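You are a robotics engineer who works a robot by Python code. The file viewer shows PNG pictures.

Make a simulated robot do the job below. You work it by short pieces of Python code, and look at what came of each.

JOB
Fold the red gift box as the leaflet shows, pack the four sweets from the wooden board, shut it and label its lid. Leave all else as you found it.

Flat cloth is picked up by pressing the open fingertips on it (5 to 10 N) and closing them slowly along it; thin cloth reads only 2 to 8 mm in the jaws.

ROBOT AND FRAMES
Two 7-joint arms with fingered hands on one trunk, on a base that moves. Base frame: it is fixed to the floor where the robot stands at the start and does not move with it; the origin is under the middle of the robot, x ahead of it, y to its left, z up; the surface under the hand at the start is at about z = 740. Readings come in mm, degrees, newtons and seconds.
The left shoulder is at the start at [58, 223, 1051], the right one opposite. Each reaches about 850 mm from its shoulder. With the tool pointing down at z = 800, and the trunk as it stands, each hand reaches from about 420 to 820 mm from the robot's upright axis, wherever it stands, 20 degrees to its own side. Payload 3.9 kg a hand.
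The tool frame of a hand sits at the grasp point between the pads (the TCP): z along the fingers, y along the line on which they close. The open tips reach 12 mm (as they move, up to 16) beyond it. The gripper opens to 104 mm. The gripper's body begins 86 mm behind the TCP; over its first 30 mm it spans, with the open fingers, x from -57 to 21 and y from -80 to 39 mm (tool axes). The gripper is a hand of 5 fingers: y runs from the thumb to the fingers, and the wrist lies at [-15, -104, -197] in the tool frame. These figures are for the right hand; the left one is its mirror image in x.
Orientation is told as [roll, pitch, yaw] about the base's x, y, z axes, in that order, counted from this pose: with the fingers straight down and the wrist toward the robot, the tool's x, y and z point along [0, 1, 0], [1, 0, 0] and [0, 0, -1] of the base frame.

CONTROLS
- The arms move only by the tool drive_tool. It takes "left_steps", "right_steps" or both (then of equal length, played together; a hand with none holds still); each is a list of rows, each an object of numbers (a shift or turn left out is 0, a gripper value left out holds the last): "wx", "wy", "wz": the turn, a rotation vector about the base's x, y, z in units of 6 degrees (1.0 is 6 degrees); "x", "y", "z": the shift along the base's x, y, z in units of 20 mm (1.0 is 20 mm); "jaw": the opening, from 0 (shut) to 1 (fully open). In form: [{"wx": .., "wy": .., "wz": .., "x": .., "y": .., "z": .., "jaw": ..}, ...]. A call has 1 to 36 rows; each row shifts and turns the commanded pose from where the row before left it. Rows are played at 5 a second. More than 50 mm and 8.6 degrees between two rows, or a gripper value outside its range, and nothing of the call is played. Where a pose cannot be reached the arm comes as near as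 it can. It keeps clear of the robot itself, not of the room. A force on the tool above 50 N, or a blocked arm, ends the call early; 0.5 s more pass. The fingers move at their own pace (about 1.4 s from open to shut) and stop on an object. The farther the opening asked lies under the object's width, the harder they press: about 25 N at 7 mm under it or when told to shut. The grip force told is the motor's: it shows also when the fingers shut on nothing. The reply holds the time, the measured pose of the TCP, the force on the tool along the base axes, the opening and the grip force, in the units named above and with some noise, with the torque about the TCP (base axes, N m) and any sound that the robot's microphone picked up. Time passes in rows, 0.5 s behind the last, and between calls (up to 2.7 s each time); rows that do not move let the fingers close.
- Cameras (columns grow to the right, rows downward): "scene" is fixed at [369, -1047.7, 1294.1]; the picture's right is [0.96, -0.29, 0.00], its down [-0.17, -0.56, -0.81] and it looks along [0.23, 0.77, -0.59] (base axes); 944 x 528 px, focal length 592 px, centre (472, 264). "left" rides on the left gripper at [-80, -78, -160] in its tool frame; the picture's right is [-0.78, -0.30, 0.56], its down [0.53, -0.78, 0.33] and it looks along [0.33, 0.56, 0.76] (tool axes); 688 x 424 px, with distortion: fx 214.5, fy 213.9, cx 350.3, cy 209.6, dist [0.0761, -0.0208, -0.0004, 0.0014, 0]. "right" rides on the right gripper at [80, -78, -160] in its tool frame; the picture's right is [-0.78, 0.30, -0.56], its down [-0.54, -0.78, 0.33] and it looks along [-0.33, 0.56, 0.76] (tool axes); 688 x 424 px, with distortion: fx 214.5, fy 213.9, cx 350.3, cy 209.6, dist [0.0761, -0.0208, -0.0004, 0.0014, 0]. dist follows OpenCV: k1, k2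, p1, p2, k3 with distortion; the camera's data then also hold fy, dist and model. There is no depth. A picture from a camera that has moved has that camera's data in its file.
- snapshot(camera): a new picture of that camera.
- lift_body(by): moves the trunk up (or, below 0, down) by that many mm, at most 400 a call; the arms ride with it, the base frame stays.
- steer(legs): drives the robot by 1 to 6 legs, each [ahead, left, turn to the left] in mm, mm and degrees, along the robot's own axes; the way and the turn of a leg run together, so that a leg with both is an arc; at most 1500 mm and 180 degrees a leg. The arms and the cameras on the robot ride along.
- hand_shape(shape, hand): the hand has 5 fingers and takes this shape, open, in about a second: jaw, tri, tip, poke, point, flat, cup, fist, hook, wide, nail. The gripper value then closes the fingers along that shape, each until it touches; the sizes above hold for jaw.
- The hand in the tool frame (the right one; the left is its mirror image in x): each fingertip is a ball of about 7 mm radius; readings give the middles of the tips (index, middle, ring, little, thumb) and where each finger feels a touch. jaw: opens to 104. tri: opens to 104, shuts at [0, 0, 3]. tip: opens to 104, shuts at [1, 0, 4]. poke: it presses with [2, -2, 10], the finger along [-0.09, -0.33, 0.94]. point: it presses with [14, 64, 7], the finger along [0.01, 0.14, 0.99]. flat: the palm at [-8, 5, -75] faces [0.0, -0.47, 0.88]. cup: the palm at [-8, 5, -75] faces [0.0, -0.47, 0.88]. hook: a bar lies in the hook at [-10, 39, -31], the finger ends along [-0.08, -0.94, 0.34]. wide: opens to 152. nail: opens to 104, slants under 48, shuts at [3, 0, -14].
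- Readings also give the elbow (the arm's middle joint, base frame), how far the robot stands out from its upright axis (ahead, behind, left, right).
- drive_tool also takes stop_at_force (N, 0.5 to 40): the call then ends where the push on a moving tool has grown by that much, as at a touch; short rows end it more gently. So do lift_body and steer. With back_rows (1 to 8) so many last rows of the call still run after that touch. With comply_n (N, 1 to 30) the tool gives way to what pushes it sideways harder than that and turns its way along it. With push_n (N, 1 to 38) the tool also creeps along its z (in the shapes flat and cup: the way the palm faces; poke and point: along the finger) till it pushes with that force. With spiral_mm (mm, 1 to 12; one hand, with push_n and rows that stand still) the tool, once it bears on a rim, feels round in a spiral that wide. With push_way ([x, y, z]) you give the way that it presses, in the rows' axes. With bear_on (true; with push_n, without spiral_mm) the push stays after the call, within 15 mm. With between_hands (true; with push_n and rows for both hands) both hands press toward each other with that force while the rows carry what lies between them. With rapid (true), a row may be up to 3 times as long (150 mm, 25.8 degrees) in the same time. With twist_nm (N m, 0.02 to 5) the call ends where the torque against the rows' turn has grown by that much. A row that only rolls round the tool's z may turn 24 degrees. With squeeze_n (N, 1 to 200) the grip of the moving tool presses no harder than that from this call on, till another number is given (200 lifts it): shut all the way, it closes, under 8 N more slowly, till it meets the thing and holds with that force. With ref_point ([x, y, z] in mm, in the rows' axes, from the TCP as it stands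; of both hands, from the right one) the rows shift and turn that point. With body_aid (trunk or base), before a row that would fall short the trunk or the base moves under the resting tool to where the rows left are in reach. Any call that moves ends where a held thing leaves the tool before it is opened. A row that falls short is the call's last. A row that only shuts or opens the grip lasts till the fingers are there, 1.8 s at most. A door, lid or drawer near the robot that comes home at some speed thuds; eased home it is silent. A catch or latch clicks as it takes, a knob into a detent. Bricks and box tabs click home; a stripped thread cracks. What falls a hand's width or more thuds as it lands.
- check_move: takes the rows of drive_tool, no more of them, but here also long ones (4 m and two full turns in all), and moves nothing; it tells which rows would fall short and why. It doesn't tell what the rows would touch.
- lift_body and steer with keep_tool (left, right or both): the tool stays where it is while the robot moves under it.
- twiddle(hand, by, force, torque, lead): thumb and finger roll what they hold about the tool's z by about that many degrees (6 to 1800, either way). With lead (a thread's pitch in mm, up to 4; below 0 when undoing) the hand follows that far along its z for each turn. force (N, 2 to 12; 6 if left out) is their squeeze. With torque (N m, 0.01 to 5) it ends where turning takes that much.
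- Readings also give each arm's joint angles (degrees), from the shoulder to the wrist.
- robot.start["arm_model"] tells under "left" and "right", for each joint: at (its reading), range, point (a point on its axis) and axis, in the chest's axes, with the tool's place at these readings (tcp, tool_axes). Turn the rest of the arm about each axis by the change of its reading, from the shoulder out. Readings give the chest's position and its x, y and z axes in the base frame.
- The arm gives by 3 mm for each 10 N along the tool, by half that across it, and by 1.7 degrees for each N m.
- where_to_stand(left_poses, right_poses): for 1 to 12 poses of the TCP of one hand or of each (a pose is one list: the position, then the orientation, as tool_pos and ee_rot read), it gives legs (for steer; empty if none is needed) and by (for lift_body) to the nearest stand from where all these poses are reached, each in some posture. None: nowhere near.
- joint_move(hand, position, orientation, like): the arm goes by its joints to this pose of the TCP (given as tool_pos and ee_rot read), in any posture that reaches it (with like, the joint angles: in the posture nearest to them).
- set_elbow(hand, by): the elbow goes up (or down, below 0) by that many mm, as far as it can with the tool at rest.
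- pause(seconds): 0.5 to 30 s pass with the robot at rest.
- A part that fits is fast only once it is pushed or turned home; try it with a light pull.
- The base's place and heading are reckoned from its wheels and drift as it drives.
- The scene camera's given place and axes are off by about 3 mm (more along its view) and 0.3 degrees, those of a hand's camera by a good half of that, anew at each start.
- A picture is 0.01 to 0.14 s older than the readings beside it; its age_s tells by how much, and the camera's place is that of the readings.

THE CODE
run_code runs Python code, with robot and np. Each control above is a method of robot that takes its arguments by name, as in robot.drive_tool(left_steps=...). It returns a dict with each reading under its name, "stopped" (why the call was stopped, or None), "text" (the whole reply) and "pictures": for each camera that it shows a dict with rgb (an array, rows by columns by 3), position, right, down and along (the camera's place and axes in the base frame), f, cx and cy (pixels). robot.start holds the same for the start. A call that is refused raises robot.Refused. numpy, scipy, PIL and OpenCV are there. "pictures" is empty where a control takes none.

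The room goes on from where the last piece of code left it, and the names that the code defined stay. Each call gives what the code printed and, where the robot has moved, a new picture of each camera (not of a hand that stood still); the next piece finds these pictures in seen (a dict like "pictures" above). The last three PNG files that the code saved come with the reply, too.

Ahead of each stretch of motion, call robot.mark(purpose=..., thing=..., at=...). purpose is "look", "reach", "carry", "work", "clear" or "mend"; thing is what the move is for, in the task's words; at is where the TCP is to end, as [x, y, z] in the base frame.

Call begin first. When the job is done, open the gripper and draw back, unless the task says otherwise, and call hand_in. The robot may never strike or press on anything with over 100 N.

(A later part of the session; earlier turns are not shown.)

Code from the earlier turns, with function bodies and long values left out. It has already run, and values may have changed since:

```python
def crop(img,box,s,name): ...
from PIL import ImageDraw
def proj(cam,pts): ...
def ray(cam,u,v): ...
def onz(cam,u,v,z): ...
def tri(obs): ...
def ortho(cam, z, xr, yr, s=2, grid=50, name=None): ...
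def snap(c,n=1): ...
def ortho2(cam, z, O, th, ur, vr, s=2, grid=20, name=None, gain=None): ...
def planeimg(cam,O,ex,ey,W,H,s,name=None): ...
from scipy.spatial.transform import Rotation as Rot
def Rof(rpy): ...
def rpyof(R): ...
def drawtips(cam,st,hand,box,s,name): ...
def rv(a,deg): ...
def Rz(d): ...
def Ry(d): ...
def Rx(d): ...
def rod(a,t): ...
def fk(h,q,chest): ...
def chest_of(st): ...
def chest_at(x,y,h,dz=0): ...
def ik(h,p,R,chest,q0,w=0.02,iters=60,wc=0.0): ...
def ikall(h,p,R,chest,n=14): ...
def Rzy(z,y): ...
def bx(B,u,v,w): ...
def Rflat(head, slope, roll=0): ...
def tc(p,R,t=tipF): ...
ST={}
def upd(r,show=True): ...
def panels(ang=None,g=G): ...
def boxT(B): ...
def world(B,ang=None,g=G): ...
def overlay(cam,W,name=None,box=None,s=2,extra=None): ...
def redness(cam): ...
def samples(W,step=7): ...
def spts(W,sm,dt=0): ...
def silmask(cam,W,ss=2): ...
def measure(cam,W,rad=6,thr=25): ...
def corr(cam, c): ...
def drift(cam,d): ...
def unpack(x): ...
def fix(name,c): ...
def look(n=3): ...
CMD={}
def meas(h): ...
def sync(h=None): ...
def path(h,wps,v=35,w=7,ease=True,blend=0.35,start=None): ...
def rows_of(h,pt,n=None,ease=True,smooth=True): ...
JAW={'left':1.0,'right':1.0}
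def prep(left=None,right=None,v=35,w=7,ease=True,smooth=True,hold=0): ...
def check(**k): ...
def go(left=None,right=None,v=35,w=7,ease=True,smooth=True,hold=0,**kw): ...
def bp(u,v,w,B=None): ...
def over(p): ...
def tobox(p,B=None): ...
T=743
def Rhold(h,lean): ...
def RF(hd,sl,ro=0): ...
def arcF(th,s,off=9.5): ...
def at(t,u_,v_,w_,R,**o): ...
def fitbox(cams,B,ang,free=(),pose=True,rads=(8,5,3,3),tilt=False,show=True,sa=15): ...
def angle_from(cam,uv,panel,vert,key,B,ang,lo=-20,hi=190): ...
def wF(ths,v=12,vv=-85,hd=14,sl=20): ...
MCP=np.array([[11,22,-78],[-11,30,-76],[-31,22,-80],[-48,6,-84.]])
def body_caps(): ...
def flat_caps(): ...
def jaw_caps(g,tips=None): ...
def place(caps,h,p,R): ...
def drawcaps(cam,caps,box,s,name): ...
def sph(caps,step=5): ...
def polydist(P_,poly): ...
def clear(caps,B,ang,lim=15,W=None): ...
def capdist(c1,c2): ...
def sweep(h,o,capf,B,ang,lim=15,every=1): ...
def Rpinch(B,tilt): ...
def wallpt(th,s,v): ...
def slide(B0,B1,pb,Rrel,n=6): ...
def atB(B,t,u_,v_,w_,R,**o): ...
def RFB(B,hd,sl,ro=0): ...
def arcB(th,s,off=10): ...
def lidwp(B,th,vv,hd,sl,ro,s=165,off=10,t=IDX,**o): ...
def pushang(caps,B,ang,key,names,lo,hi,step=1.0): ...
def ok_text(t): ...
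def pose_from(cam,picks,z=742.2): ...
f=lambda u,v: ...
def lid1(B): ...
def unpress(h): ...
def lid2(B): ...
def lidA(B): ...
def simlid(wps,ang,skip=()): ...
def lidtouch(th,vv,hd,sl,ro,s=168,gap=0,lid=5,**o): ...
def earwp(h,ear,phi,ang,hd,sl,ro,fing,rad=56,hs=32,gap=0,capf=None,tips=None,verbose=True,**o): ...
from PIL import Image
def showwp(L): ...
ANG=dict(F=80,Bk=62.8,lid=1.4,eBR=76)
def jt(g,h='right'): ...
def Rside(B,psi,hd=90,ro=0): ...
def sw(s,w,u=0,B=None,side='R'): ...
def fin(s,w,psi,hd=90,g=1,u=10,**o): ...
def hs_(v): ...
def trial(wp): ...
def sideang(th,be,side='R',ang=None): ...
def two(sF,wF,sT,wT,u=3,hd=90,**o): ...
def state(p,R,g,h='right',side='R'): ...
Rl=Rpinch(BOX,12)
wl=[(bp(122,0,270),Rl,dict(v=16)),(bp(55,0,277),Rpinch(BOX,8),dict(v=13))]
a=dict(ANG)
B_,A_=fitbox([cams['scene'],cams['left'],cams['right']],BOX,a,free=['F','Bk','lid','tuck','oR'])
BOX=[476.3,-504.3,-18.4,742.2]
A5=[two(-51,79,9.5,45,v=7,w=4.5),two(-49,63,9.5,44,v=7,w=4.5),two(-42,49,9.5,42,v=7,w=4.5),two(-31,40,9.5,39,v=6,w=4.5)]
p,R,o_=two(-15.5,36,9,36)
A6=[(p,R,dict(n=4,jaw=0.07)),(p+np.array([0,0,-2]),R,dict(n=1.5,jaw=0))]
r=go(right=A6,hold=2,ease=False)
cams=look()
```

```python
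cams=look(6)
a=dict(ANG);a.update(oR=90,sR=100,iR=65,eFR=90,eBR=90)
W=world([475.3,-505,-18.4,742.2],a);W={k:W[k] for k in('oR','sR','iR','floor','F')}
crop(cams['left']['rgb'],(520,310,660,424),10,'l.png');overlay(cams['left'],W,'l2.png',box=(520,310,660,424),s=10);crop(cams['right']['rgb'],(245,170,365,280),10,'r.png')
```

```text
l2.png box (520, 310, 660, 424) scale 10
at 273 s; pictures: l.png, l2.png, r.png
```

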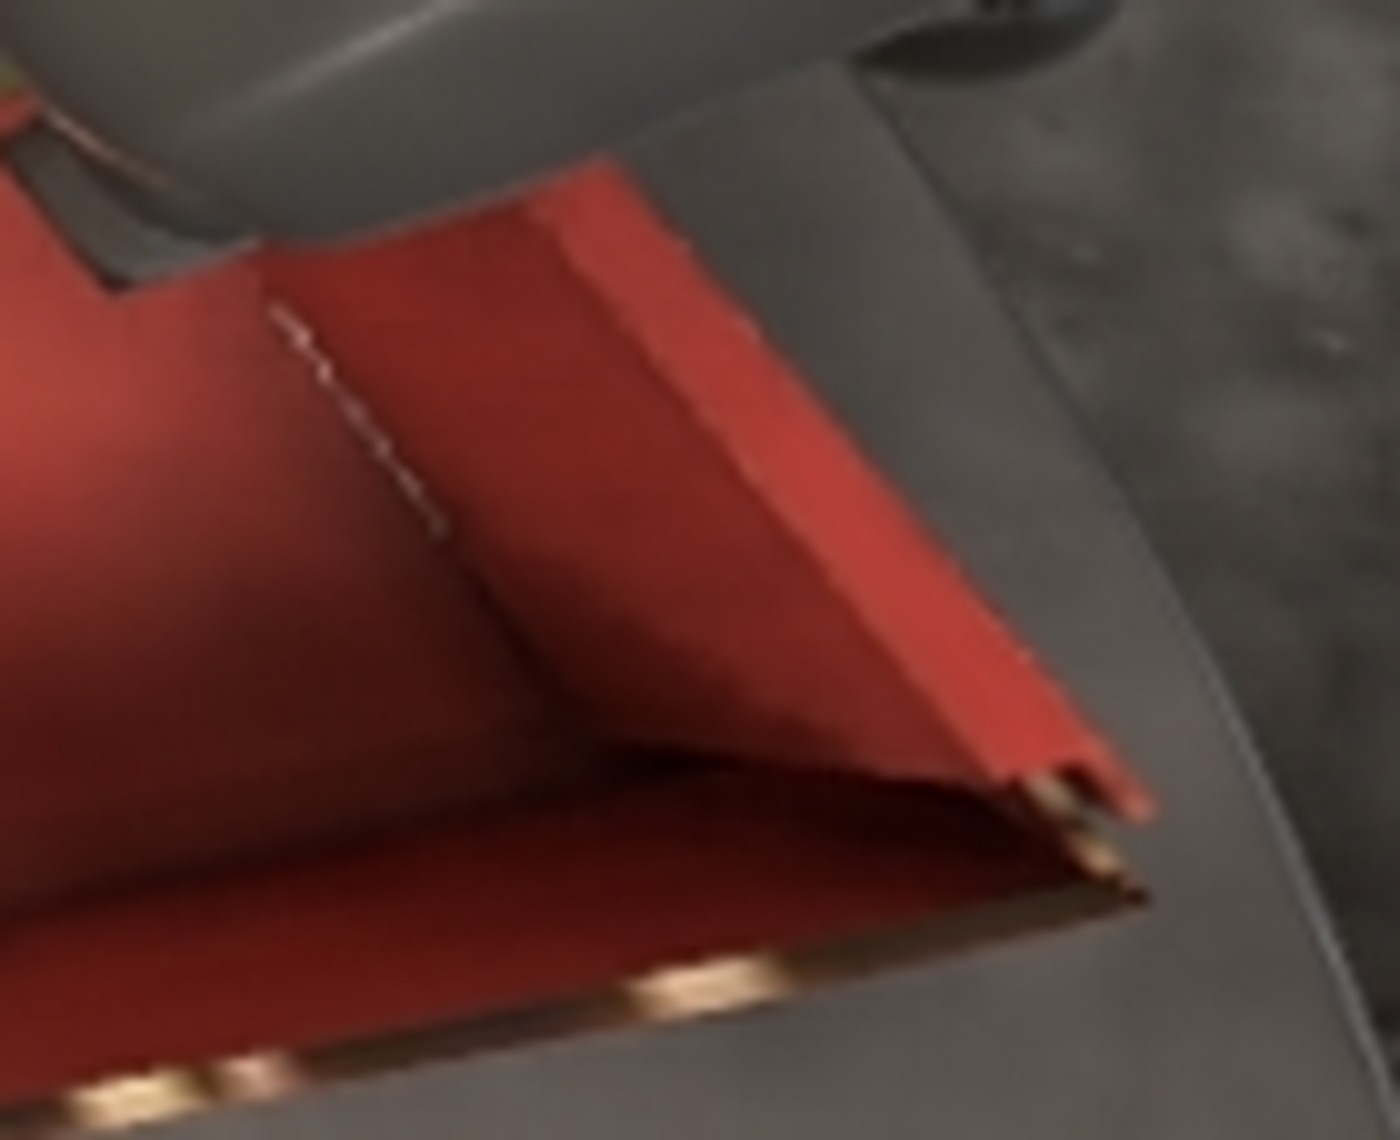

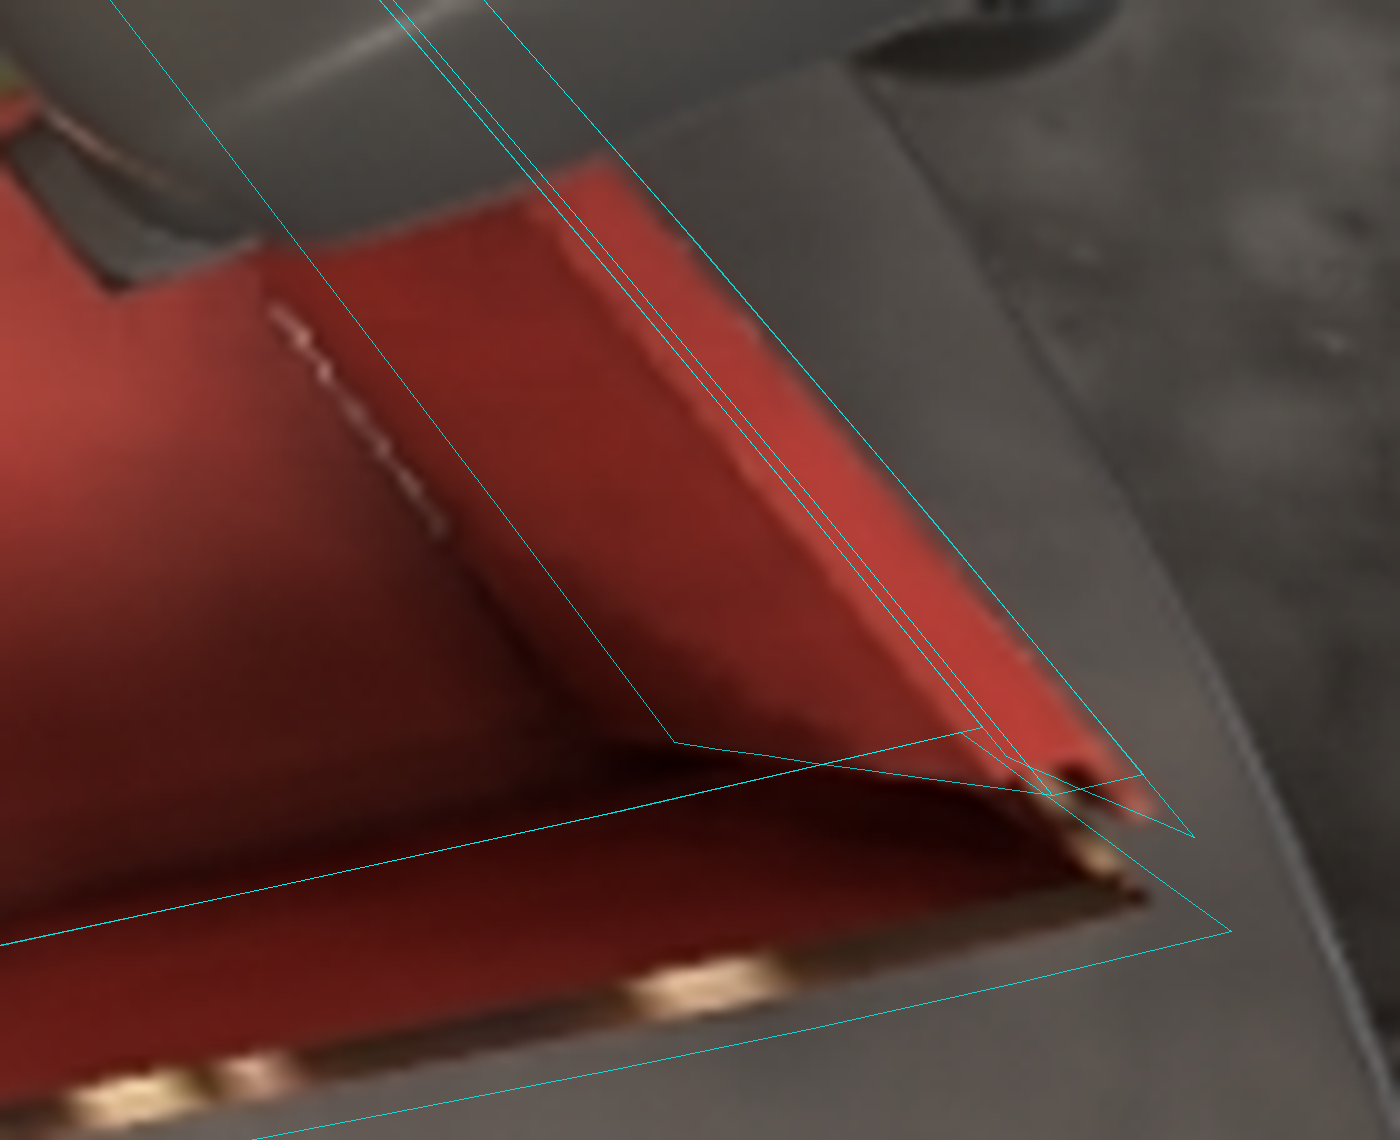

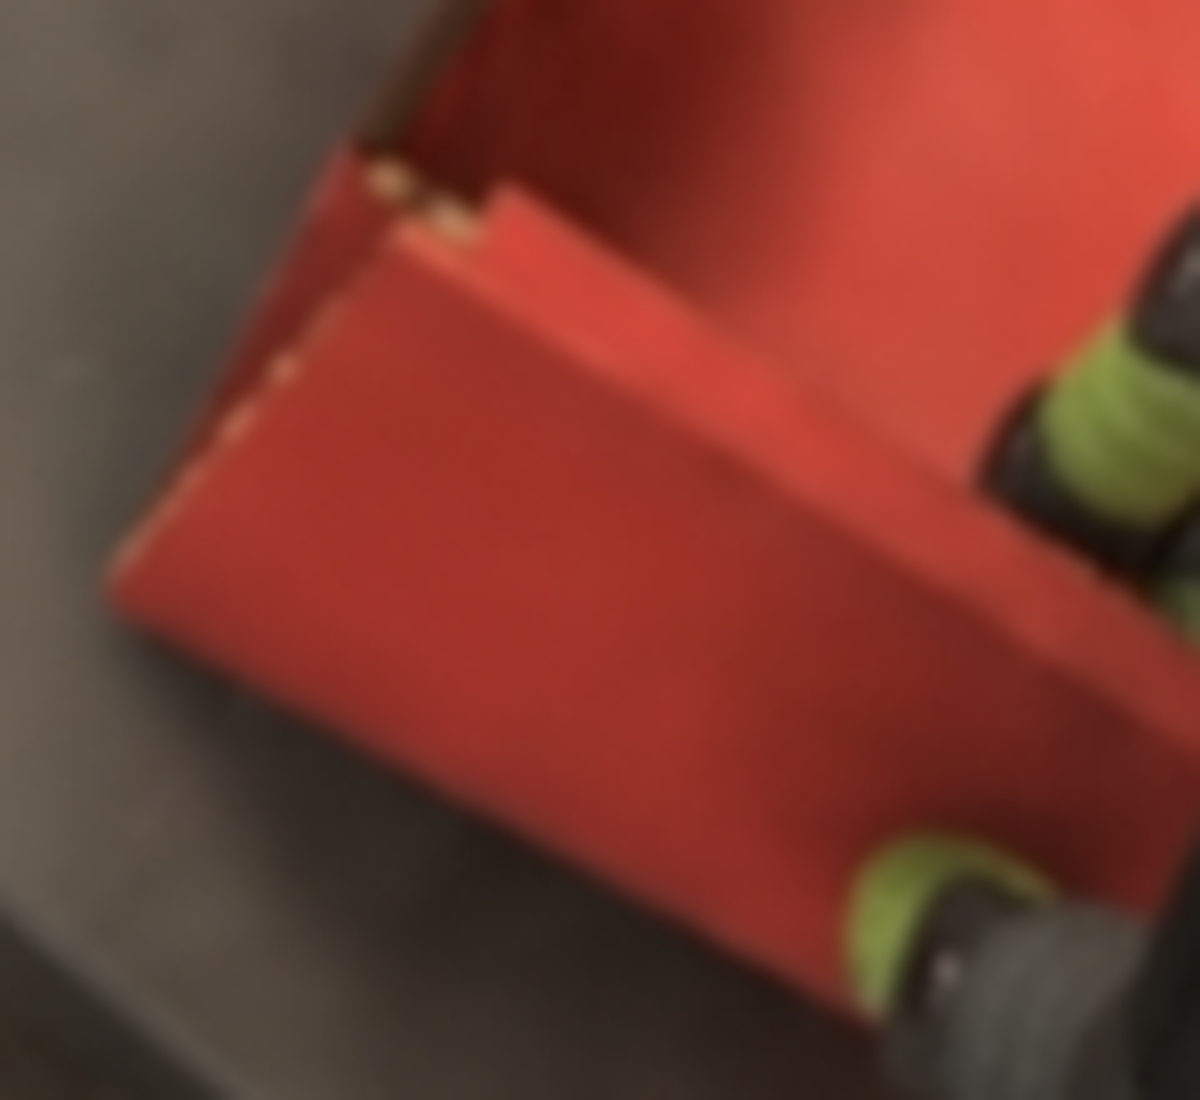

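```python
p,R=CMD['right'];piv=p+R@np.array([0,-9,2.]);ax=Rz(BOX[2])@np.array([1.,0,0])
def rock(deg,p=p,R=R,piv=piv,ax=ax,dz=0,**o):
    Q=Rot.from_rotvec(np.radians(deg)*ax).as_matrix();return (piv+Q@(p-piv)+np.array([0,0,dz]),Q@R,o)
A7=[rock(15,w=3,dz=1)]
print(np.round(rpyof(A7[0][1])),trial(A7))
r=go(right=A7,hold=1)
print(ST['right_fingertips'])
cams=look()
crop(cams['left']['rgb'],(480,280,688,424),6,'l.png');crop(cams['right']['rgb'],(180,140,470,400),4,'r.png')
```

```text
[ -0. -18.  72.] every row is in reach
t 274.6 stopped: None
  left [529.2, -524.1, 1018.1] [0.1, -7.8, -18.2] F [0.9, -1.1, -0.6] M [0.03, -0.01, -0.05] gap 62.4 0.1 q [124, 24, -94, 100, 74, -70, 65]
  right [428.7, -614.8, 783.2] [0.0, -17.0, 72.3] F [-0.7, 0.4, -1.0] M [-0.09, 0.05, 0.09] gap 13.2 25.3 q [114, 52, -131, 115, -38, 12, 118]
  > right_touch: [[4.6, 7.8, 2.1], [-10.9, 6.6, 0.8], [-26.9, 8.0, -3.5], [-41.1, 10.5, -14.0], [0.6, -0.6, 1.0]]
  > right joints allow a turn about the tool's z of: [150.0, -360.0]
   right rows 7 off [-2.1  1.  -0.5] 0.9
[[4.8, 11.5, 2.8], [-11.3, 11.9, 3.2], [-27.1, 13.2, -1.4], [-41.2, 13.5, -12.6], [1.3, -6.5, 0.4]]
at 275 s; pictures: scene, right, l.png, r.png
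```

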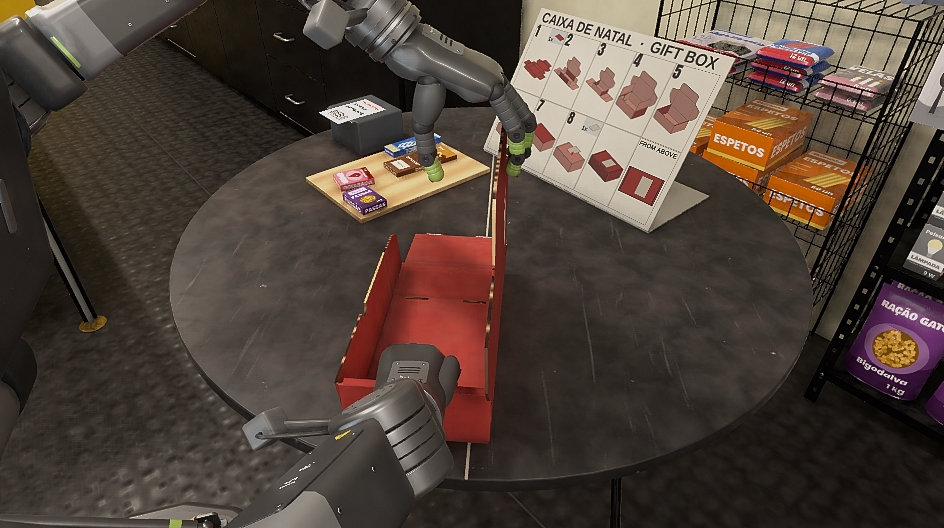

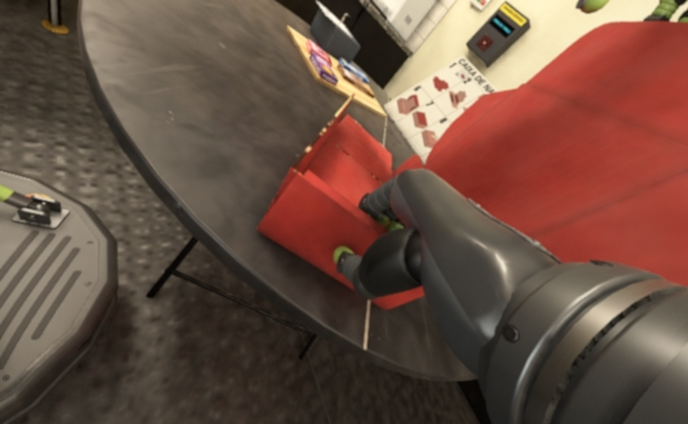

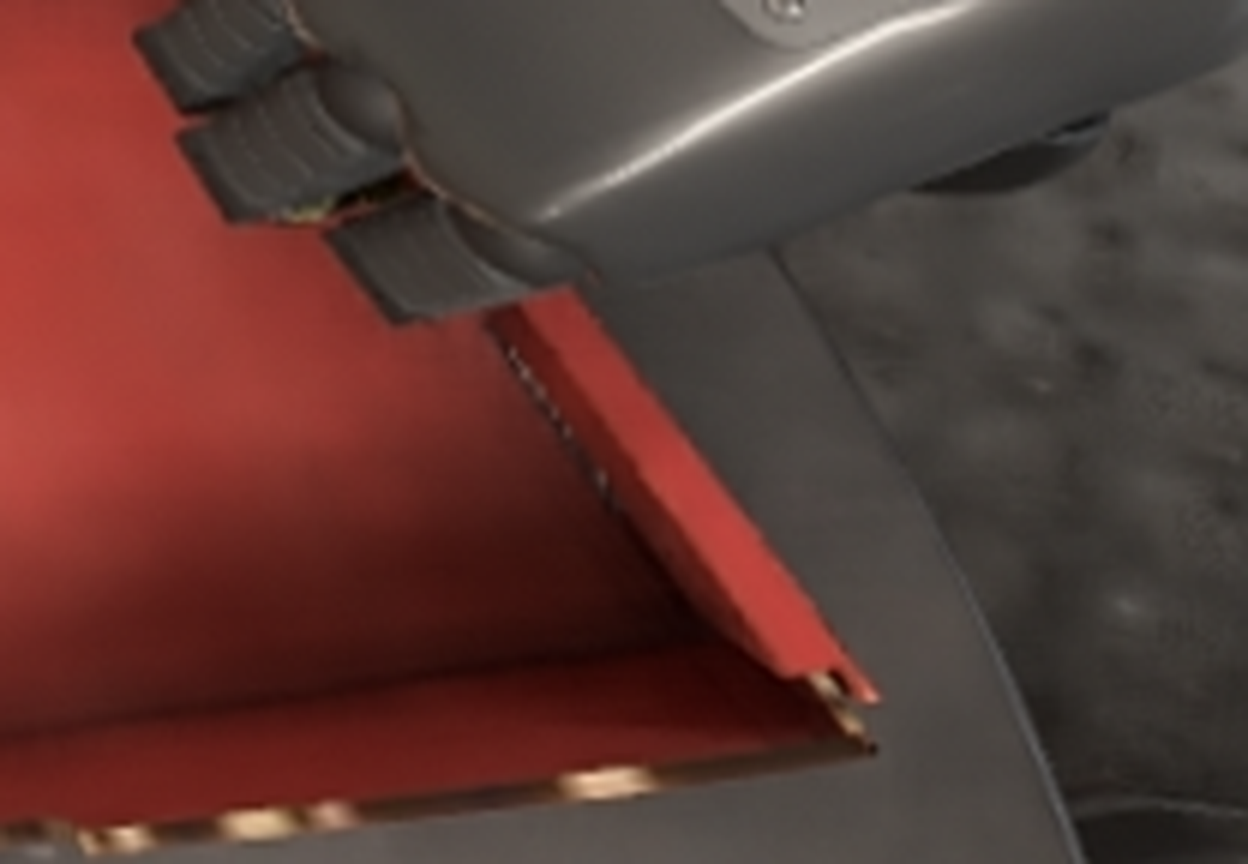

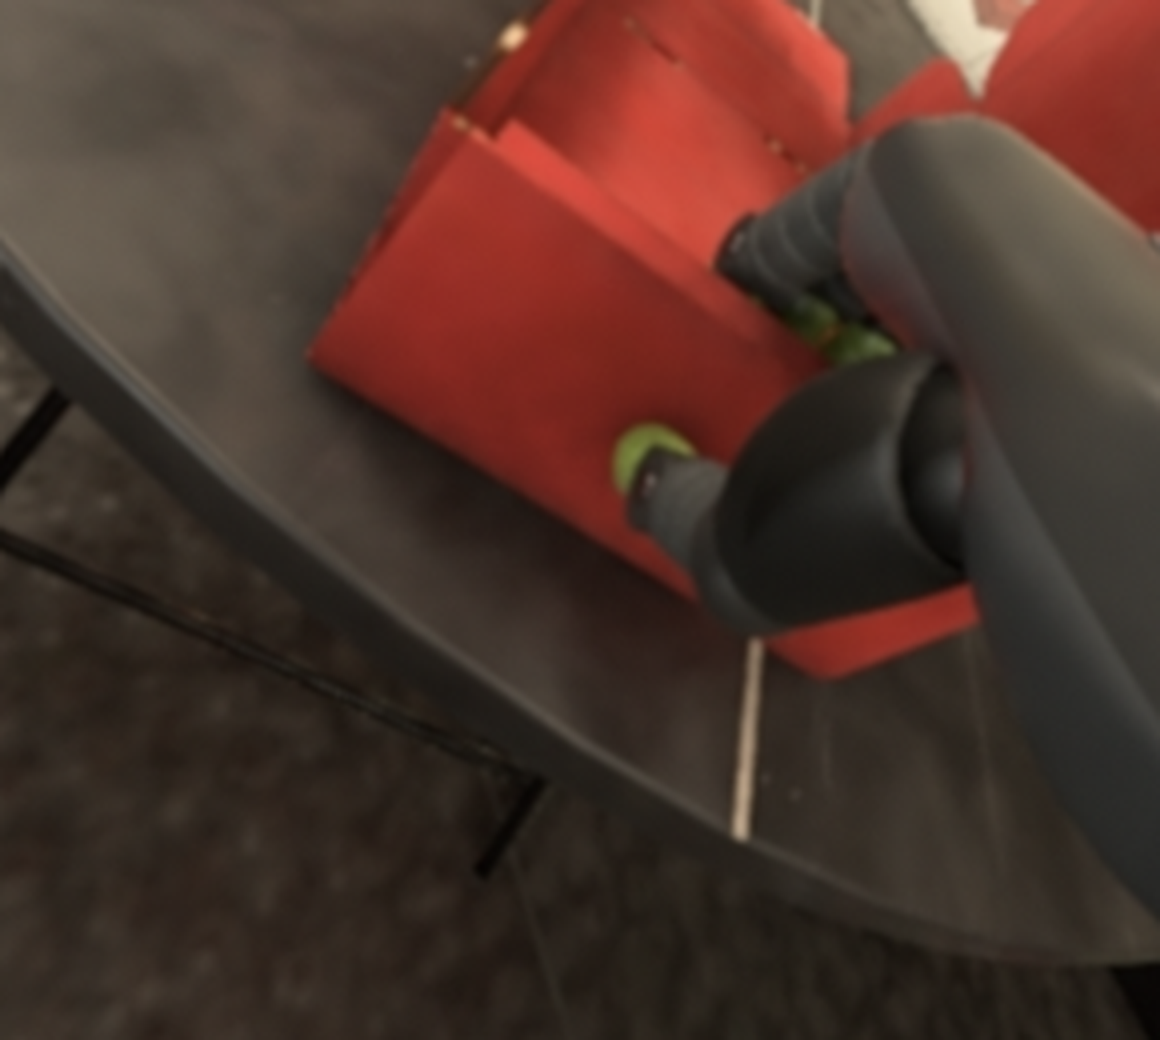

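```python
p,R=CMD['right'];piv=p+R@np.array([0,0,2.])
A8=[rock(-17,p,R,piv,w=3,dz=-5)]
print(np.round(rpyof(A8[0][1])),trial(A8))
r=go(right=A8,hold=1)
print(ST['right_fingertips'])
cams=look()
crop(cams['left']['rgb'],(480,280,688,424),6,'l.png');crop(cams['right']['rgb'],(180,140,470,400),4,'r.png')
```

```text
[ 0. -1. 72.] every row is in reach
t 276.6 stopped: None
  left [528.7, -523.8, 1017.8] [0.1, -7.8, -18.2] F [-0.3, 0.2, -0.5] M [0.0, -0.05, 0.0] gap 62.4 0.1 q [124, 24, -94, 100, 74, -70, 65]
  right [431.1, -613.2, 782.9] [0.0, -0.6, 71.9] F [-1.6, -1.3, 8.7] M [0.06, 0.02, 0.0] gap 12.1 25.0 q [130, 33, -146, 114, -45, 12, 141]
  > right_touch: [[4.8, 7.3, 3.7], [-10.7, 5.2, 1.7], -, -, [-0.2, -2.8, 1.3]]
  > right joints allow a turn about the tool's z of: [0.0, -140.0]
   right rows 8 off [0.1 2.1 4.1] 0.3
[[4.8, 11.5, 2.8], [-12.5, 11.7, 1.8], [-27.1, 12.1, -2.0], [-41.7, 10.9, -13.1], [0.0, -7.2, 1.3]]
at 277 s; pictures: scene, right, l.png, r.png
```

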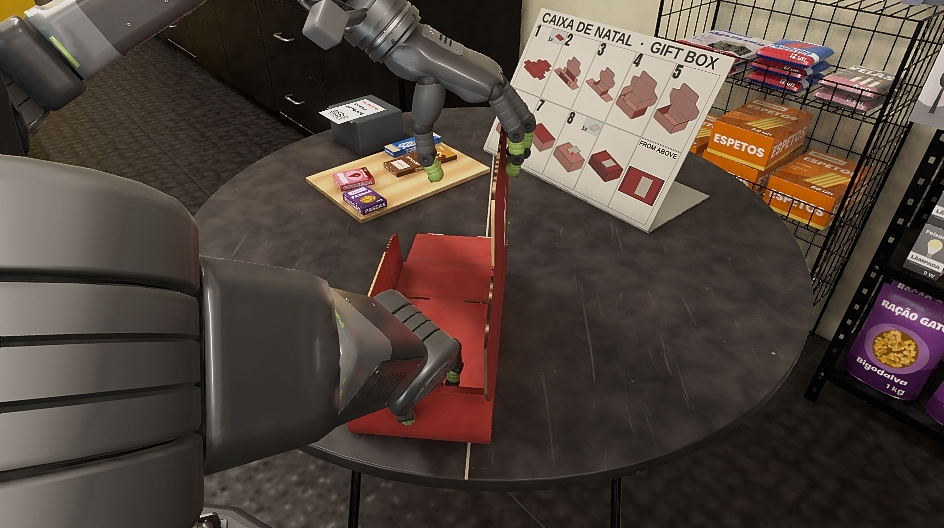

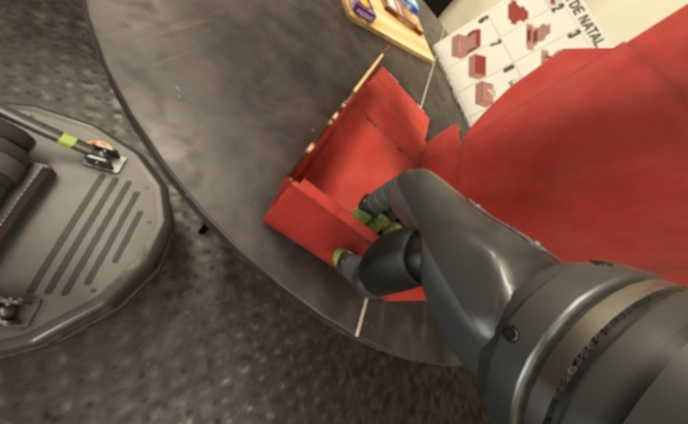

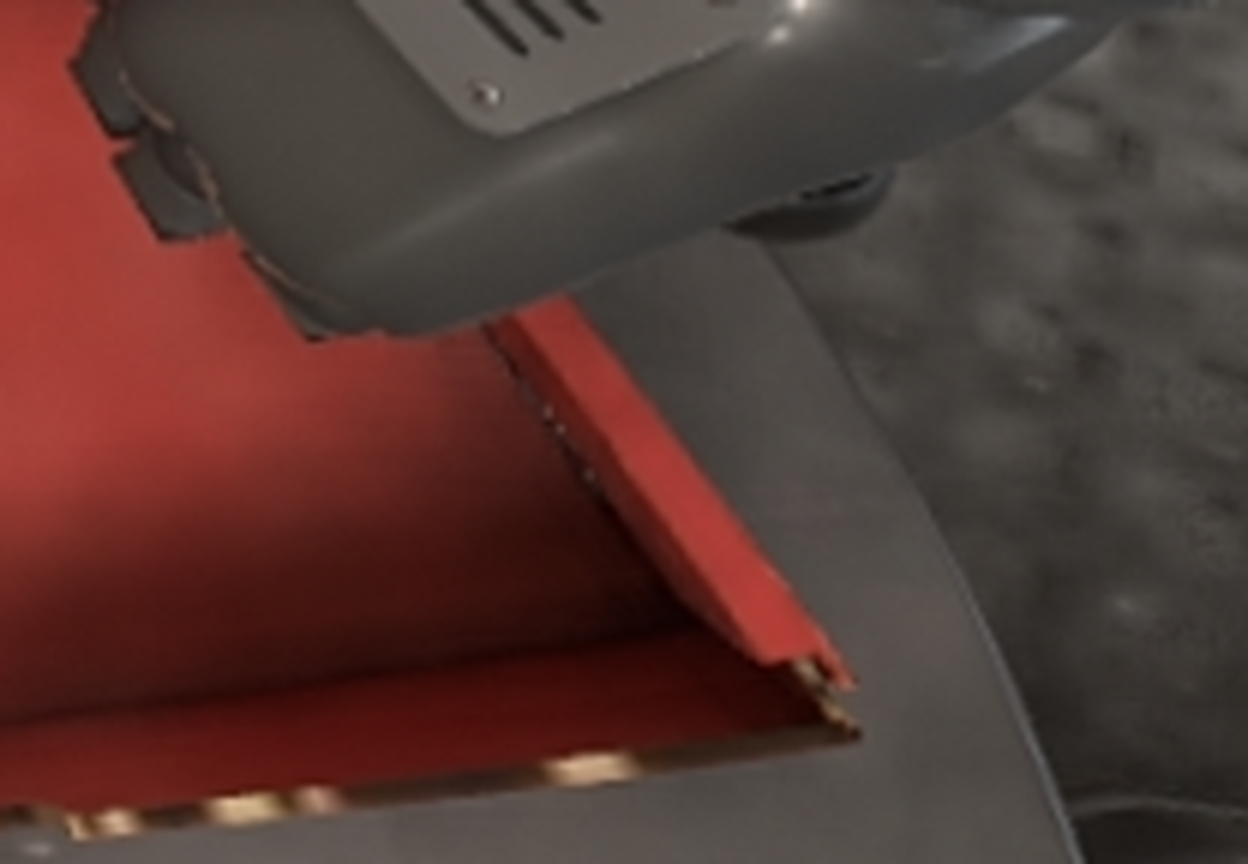

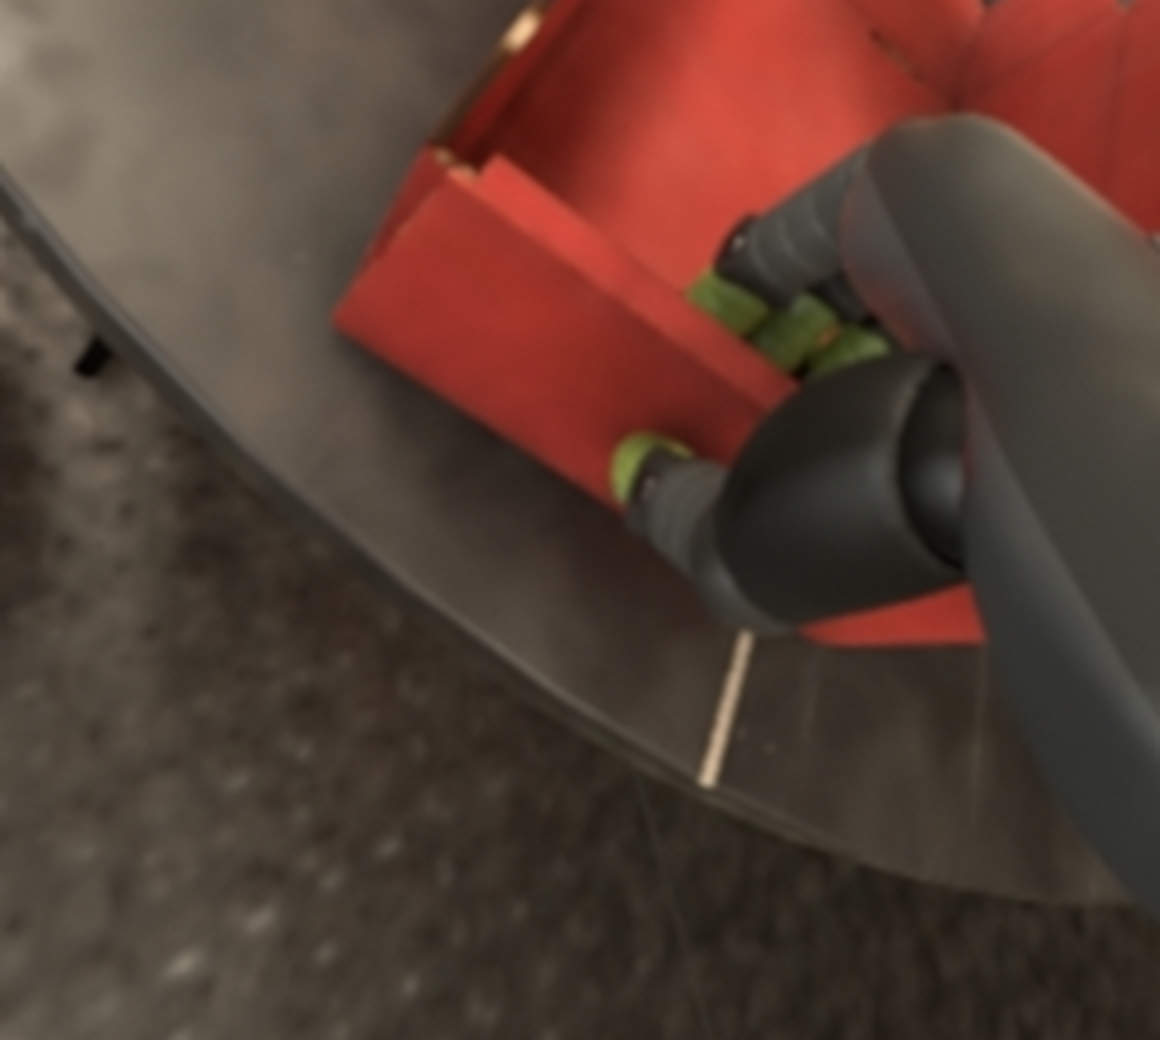

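```python
print(r['text']);print([k for k in ST if not k.startswith(('left','right'))])
cams=look(8)
im=cams['left']['rgb'].astype(float);im=(255*(im/255)**0.6).astype(np.uint8)
crop(im,(545,320,640,410),12,'l.png');crop(cams['scene']['rgb'],(430,350,520,450),11,'s.png');crop(cams['right']['rgb'],(255,160,345,240),13,'r.png')
```

```text
time: 276.6
left_tool_pos: [528.7, -523.8, 1017.8]
left_ee_rot: [0.1, -7.8, -18.2]
left_wrist_force: [-0.3, 0.2, -0.5]
left_moment: [0.0, -0.05, 0.0]
left_finger_gap: 62.4
left_finger_force: 0.1
left_shape: jaw
left_fingertips: [[-6.5, 37.6, 3.2], [10.7, 38.1, 4.0], [27.0, 39.6, 0.0], [41.9, 40.9, -12.0], [0.5, -38.6, 2.9]]
left_joint angles: [124.3, 23.5, -94.2, 100.4, 73.6, -69.7, 65.4]
left_elbow: [323.1, -177.5, 1182.9]
right_tool_pos: [431.1, -613.2, 782.9]
right_ee_rot: [0.0, -0.6, 71.9]
right_wrist_force: [-1.6, -1.3, 8.7]
right_moment: [0.06, 0.02, 0.0]
right_finger_gap: 12.1
right_finger_force: 25.0
right_shape: jaw
right_fingertips: [[4.8, 11.5, 2.8], [-12.5, 11.7, 1.8], [-27.1, 12.1, -2.0], [-41.7, 10.9, -13.1], [0.0, -7.2, 1.3]]
right_touch: [[4.8, 7.3, 3.7], [-10.7, 5.2, 1.7], -, -, [-0.2, -2.8, 1.3]]
right_joint angles: [130.1, 33.2, -146.2, 113.6, -45.0, 11.5, 140.7]
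right_elbow: [285.5, -907.2, 1185.4]
right joints allow a turn about the tool's z of: [0.0, -140.0]
trunk travel left (down, up): [-175.0, 216.0]
robot x, y, heading: [-17.1, -513.4, -0.4]
stands out: [613.0, 423.0, 395.0, 471.0]
chest position: [1.6, -512.1, 1060.1]
chest axes: [[0.9867, -0.0044, -0.1627], [0.0046, 1.0, 0.0006], [0.1627, -0.0013, 0.9867]]
['stopped', 'text', 'time', 'trunk travel left (down, up)', 'robot x, y, heading', 'stands out', 'chest position', 'chest axes', 'arm_model', 'stopped in row 6 (left hand)', 'stopped in row 1 (right hand)', 'stopped in row 7 (right hand)']
at 277 s; pictures: l.png, s.png, r.png
```

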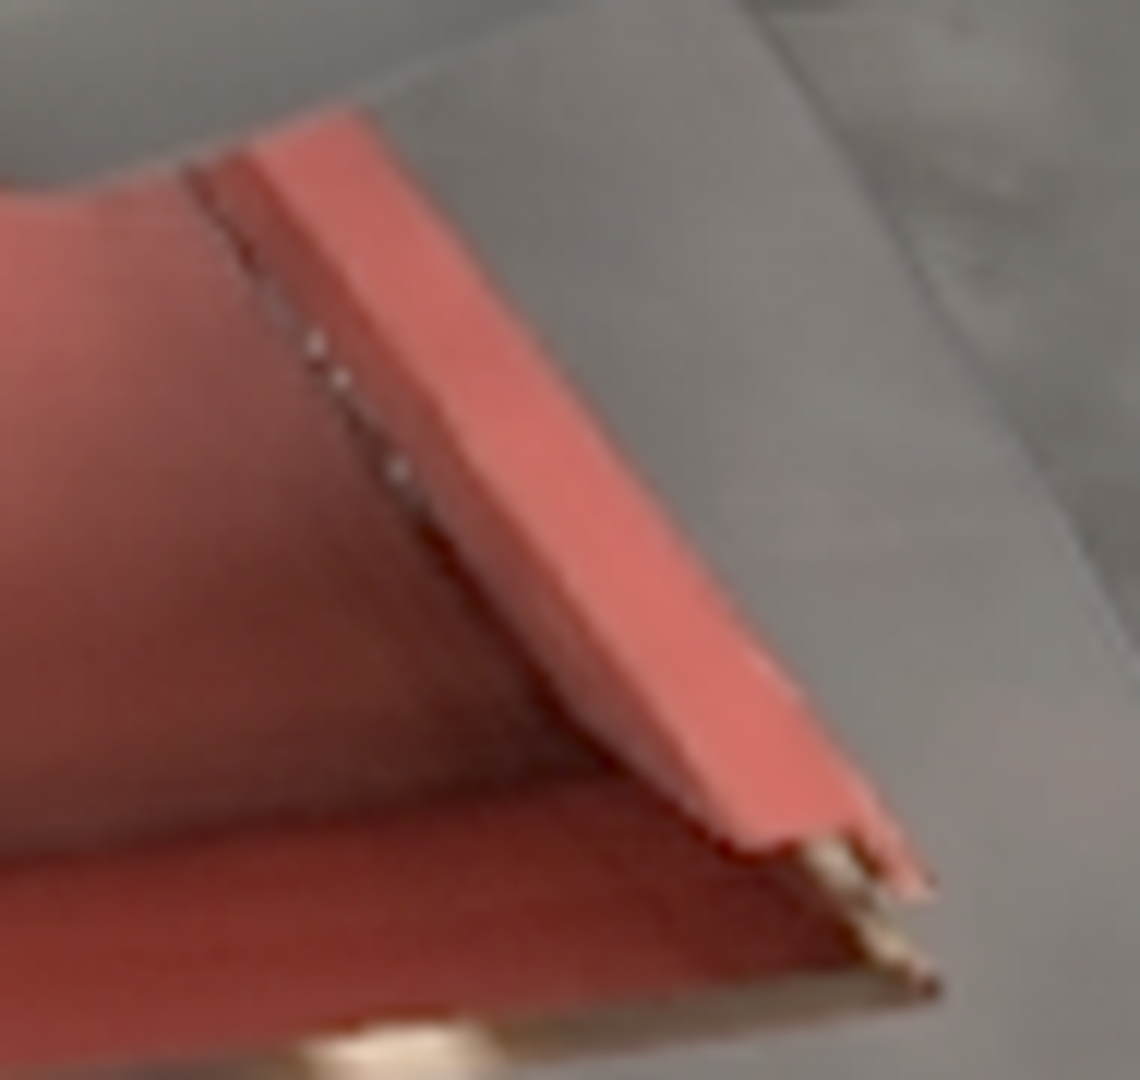

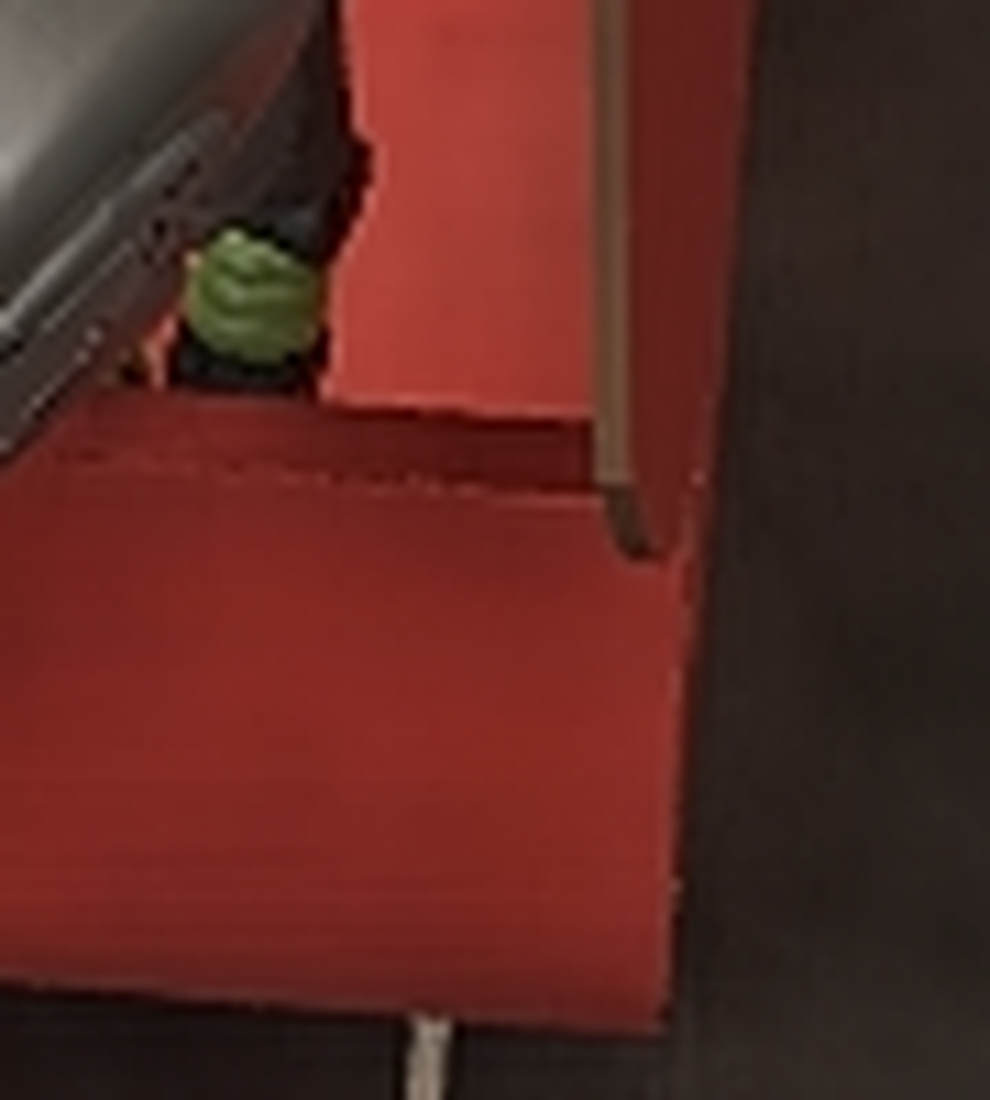

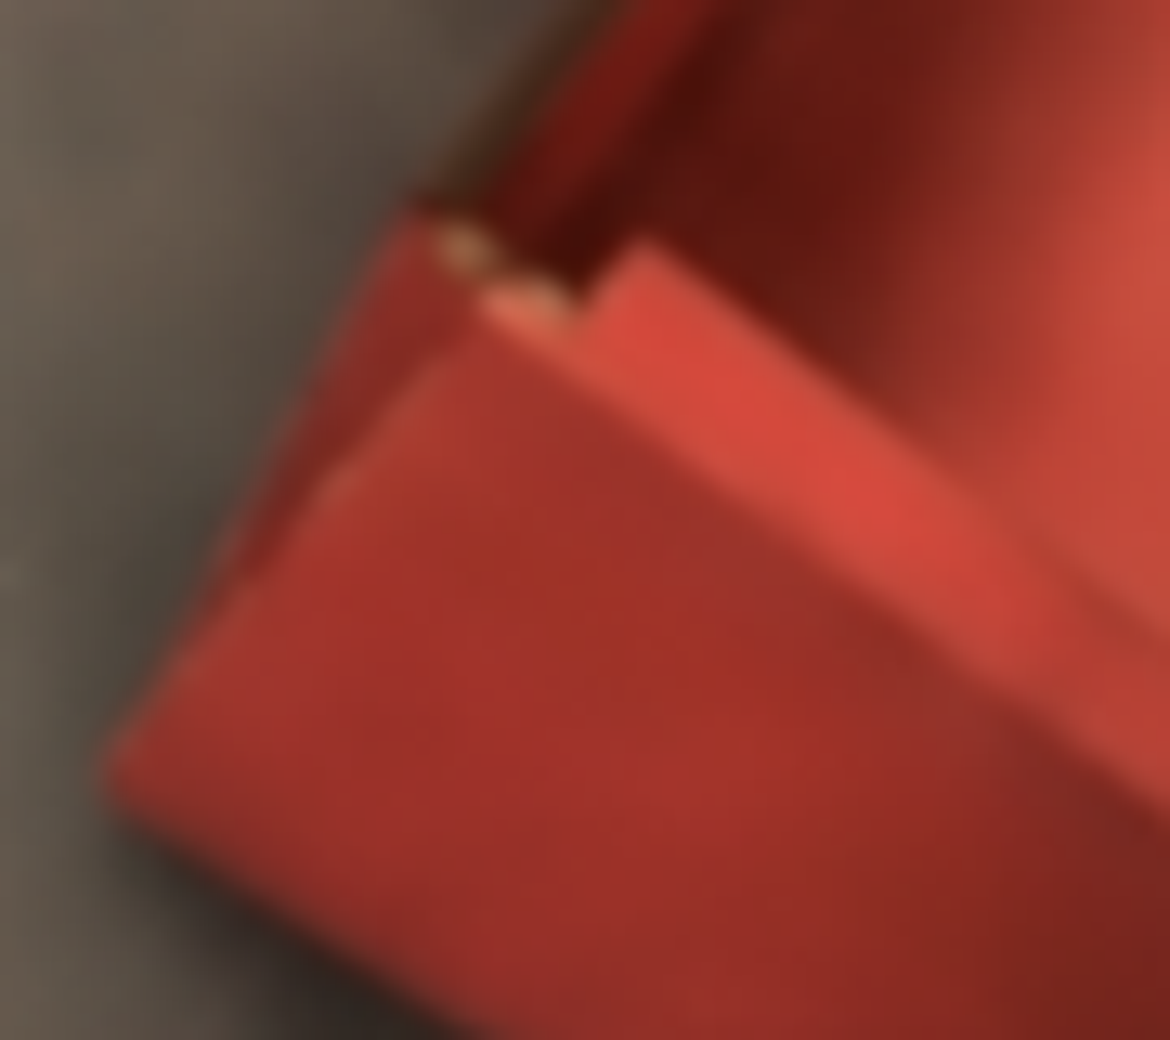

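```python
c=cams['scene'];pL,RL=meas('left');box=(380,10,560,200);s=6
im=Image.fromarray(c['rgb']).crop(box);im=im.resize((im.width*s,im.height*s),Image.LANCZOS);d=ImageDraw.Draw(im,'RGBA')
for y in range(-60,61,20):
    uv=(proj(c,np.array([pL+RL@[-8,y,z] for z in(-100,10)]))-box[:2])*s;d.line([tuple(x) for x in uv],fill=(0,255,255,120));d.text(tuple(uv[1]),str(y),fill='yellow')
for z in range(-100,11,10):
    uv=(proj(c,np.array([pL+RL@[-8,y,z] for y in(-60,60)]))-box[:2])*s;d.line([tuple(x) for x in uv],fill=(0,255,255,120));d.text(tuple(uv[1]),str(z),fill='yellow')
im.save('s.png');print(RL.T@(c['position']-pL))
print(MCP)
```

```text
[-533.67129235   49.26959674 -269.91452861]
[[ 11.  22. -78.]
 [-11.  30. -76.]
 [-31.  22. -80.]
 [-48.   6. -84.]]
at 277 s; pictures: s.png
```

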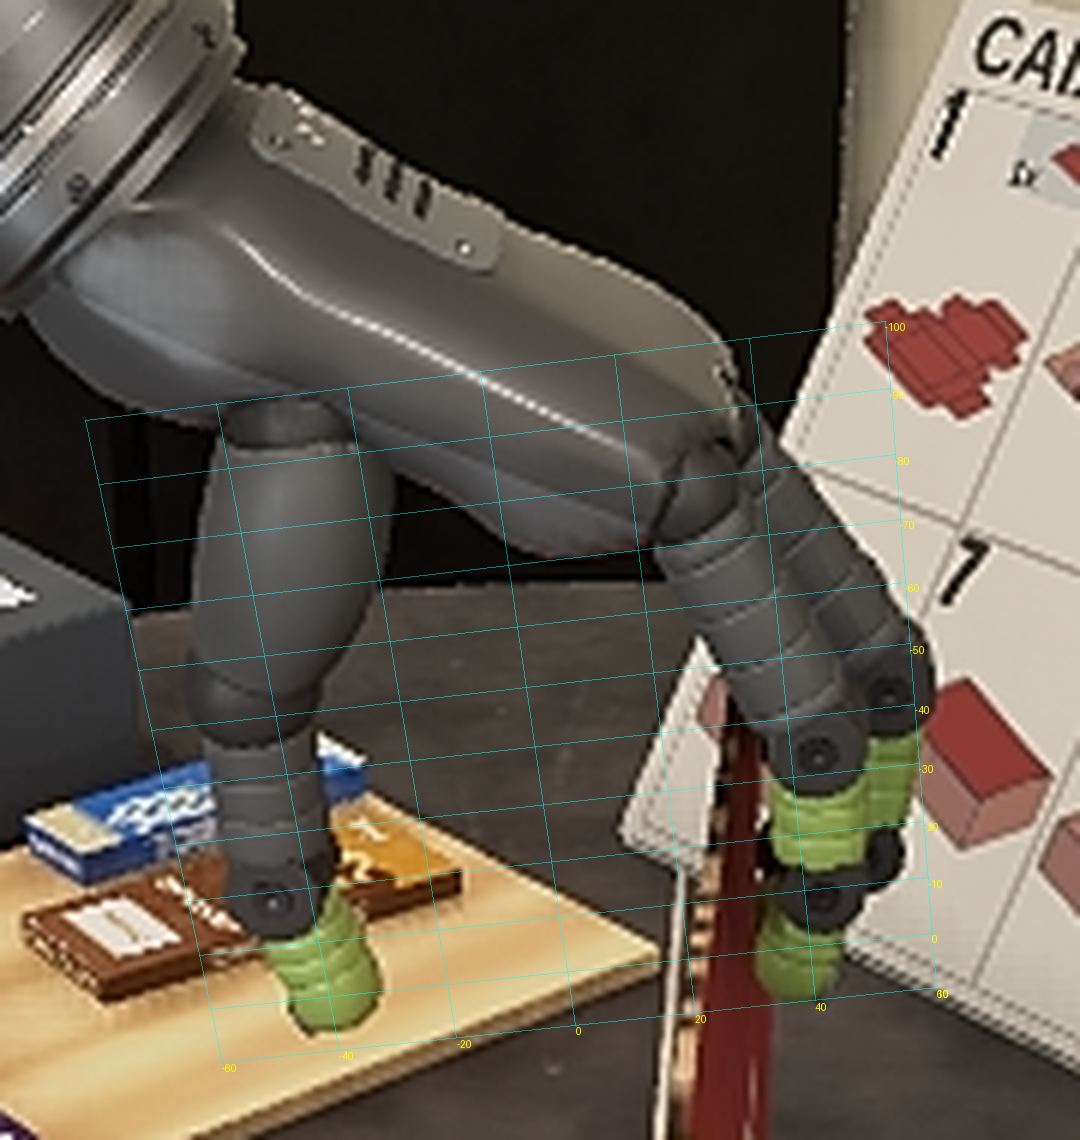

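```python
def upd(r,show=True):
    ST.update({k:v for k,v in r.items() if k not in('pictures',)})
    if show:
        print('t',r.get('time'),'stopped:',r.get('stopped'))
        for h in('left','right'):
            if h+'_tool_pos' in r: print(' ',h,r[h+'_tool_pos'],r[h+'_ee_rot'],'F',r[h+'_wrist_force'],'M',r[h+'_moment'],'gap',r[h+'_finger_gap'],r[h+'_finger_force'],'q',[round(a) for a in r[h+'_joint angles']])
        known=('left_','right_','time','trunk t','robot x','stands','chest','left joints','right joints')
        for l in r['text'].split('\n'):
            if l.strip() and (not l.startswith(known) or 'touch' in l or 'mean' in l or 'click' in l or 'sound' in l): print('  >',l)
    return r
p,R=CMD['right'];print(p,meas('right')[0])
R2=Rot.from_rotvec(np.radians(3)*ax).as_matrix()@R
A9=[(np.array([p[0],p[1],T+3.]),R2,dict(v=5))]
t=trial(A9);print(t)
if 'every' in t:
    r=go(right=A9,squeeze_n=10,stop_at_force=22)
    print(ST['right_fingertips'],meas('right')[0][2]-T)
    cams=look(6)
    im=cams['left']['rgb'].astype(float);im=(255*(im/255)**0.6).astype(np.uint8)
    crop(im,(500,290,660,420),8,'l.png');crop(cams['right']['rgb'],(180,140,470,400),4,'r.png')
```

```text
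[ 430.95317797 -615.27297166  778.78846112] [ 431.1 -613.2  782.9]
every row is in reach
t 278.5 stopped: None
  left [528.4, -523.7, 1018.5] [0.1, -7.8, -18.2] F [0.6, -0.7, 0.5] M [0.03, 0.02, -0.01] gap 62.4 0.1 q [124, 24, -94, 100, 74, -70, 65]
  right [432.1, -611.8, 753.9] [-0.3, -3.5, 71.7] F [0.5, -0.1, 14.8] M [0.1, 0.06, -0.04] gap 13.7 9.7 q [124, 35, -145, 112, -46, 7, 137]
  > left_touch: [-, -, -, [43.6, 32.7, -23.5], -]
  > right_touch: [[8.9, 8.4, 7.6], [-11.0, 5.1, 2.5], -, -, [-2.2, -3.2, 1.6]]
  > heard: click, click
   right rows 8 off [1.1 3.5 7.9] 0.3
[[7.1, 11.2, 2.5], [-11.0, 11.4, 2.4], [-26.5, 13.2, -0.7], [-42.4, 10.5, -11.0], [-1.7, -8.8, 0.5]] 10.899999999999977
at 278 s; pictures: scene, right, l.png, r.png
```

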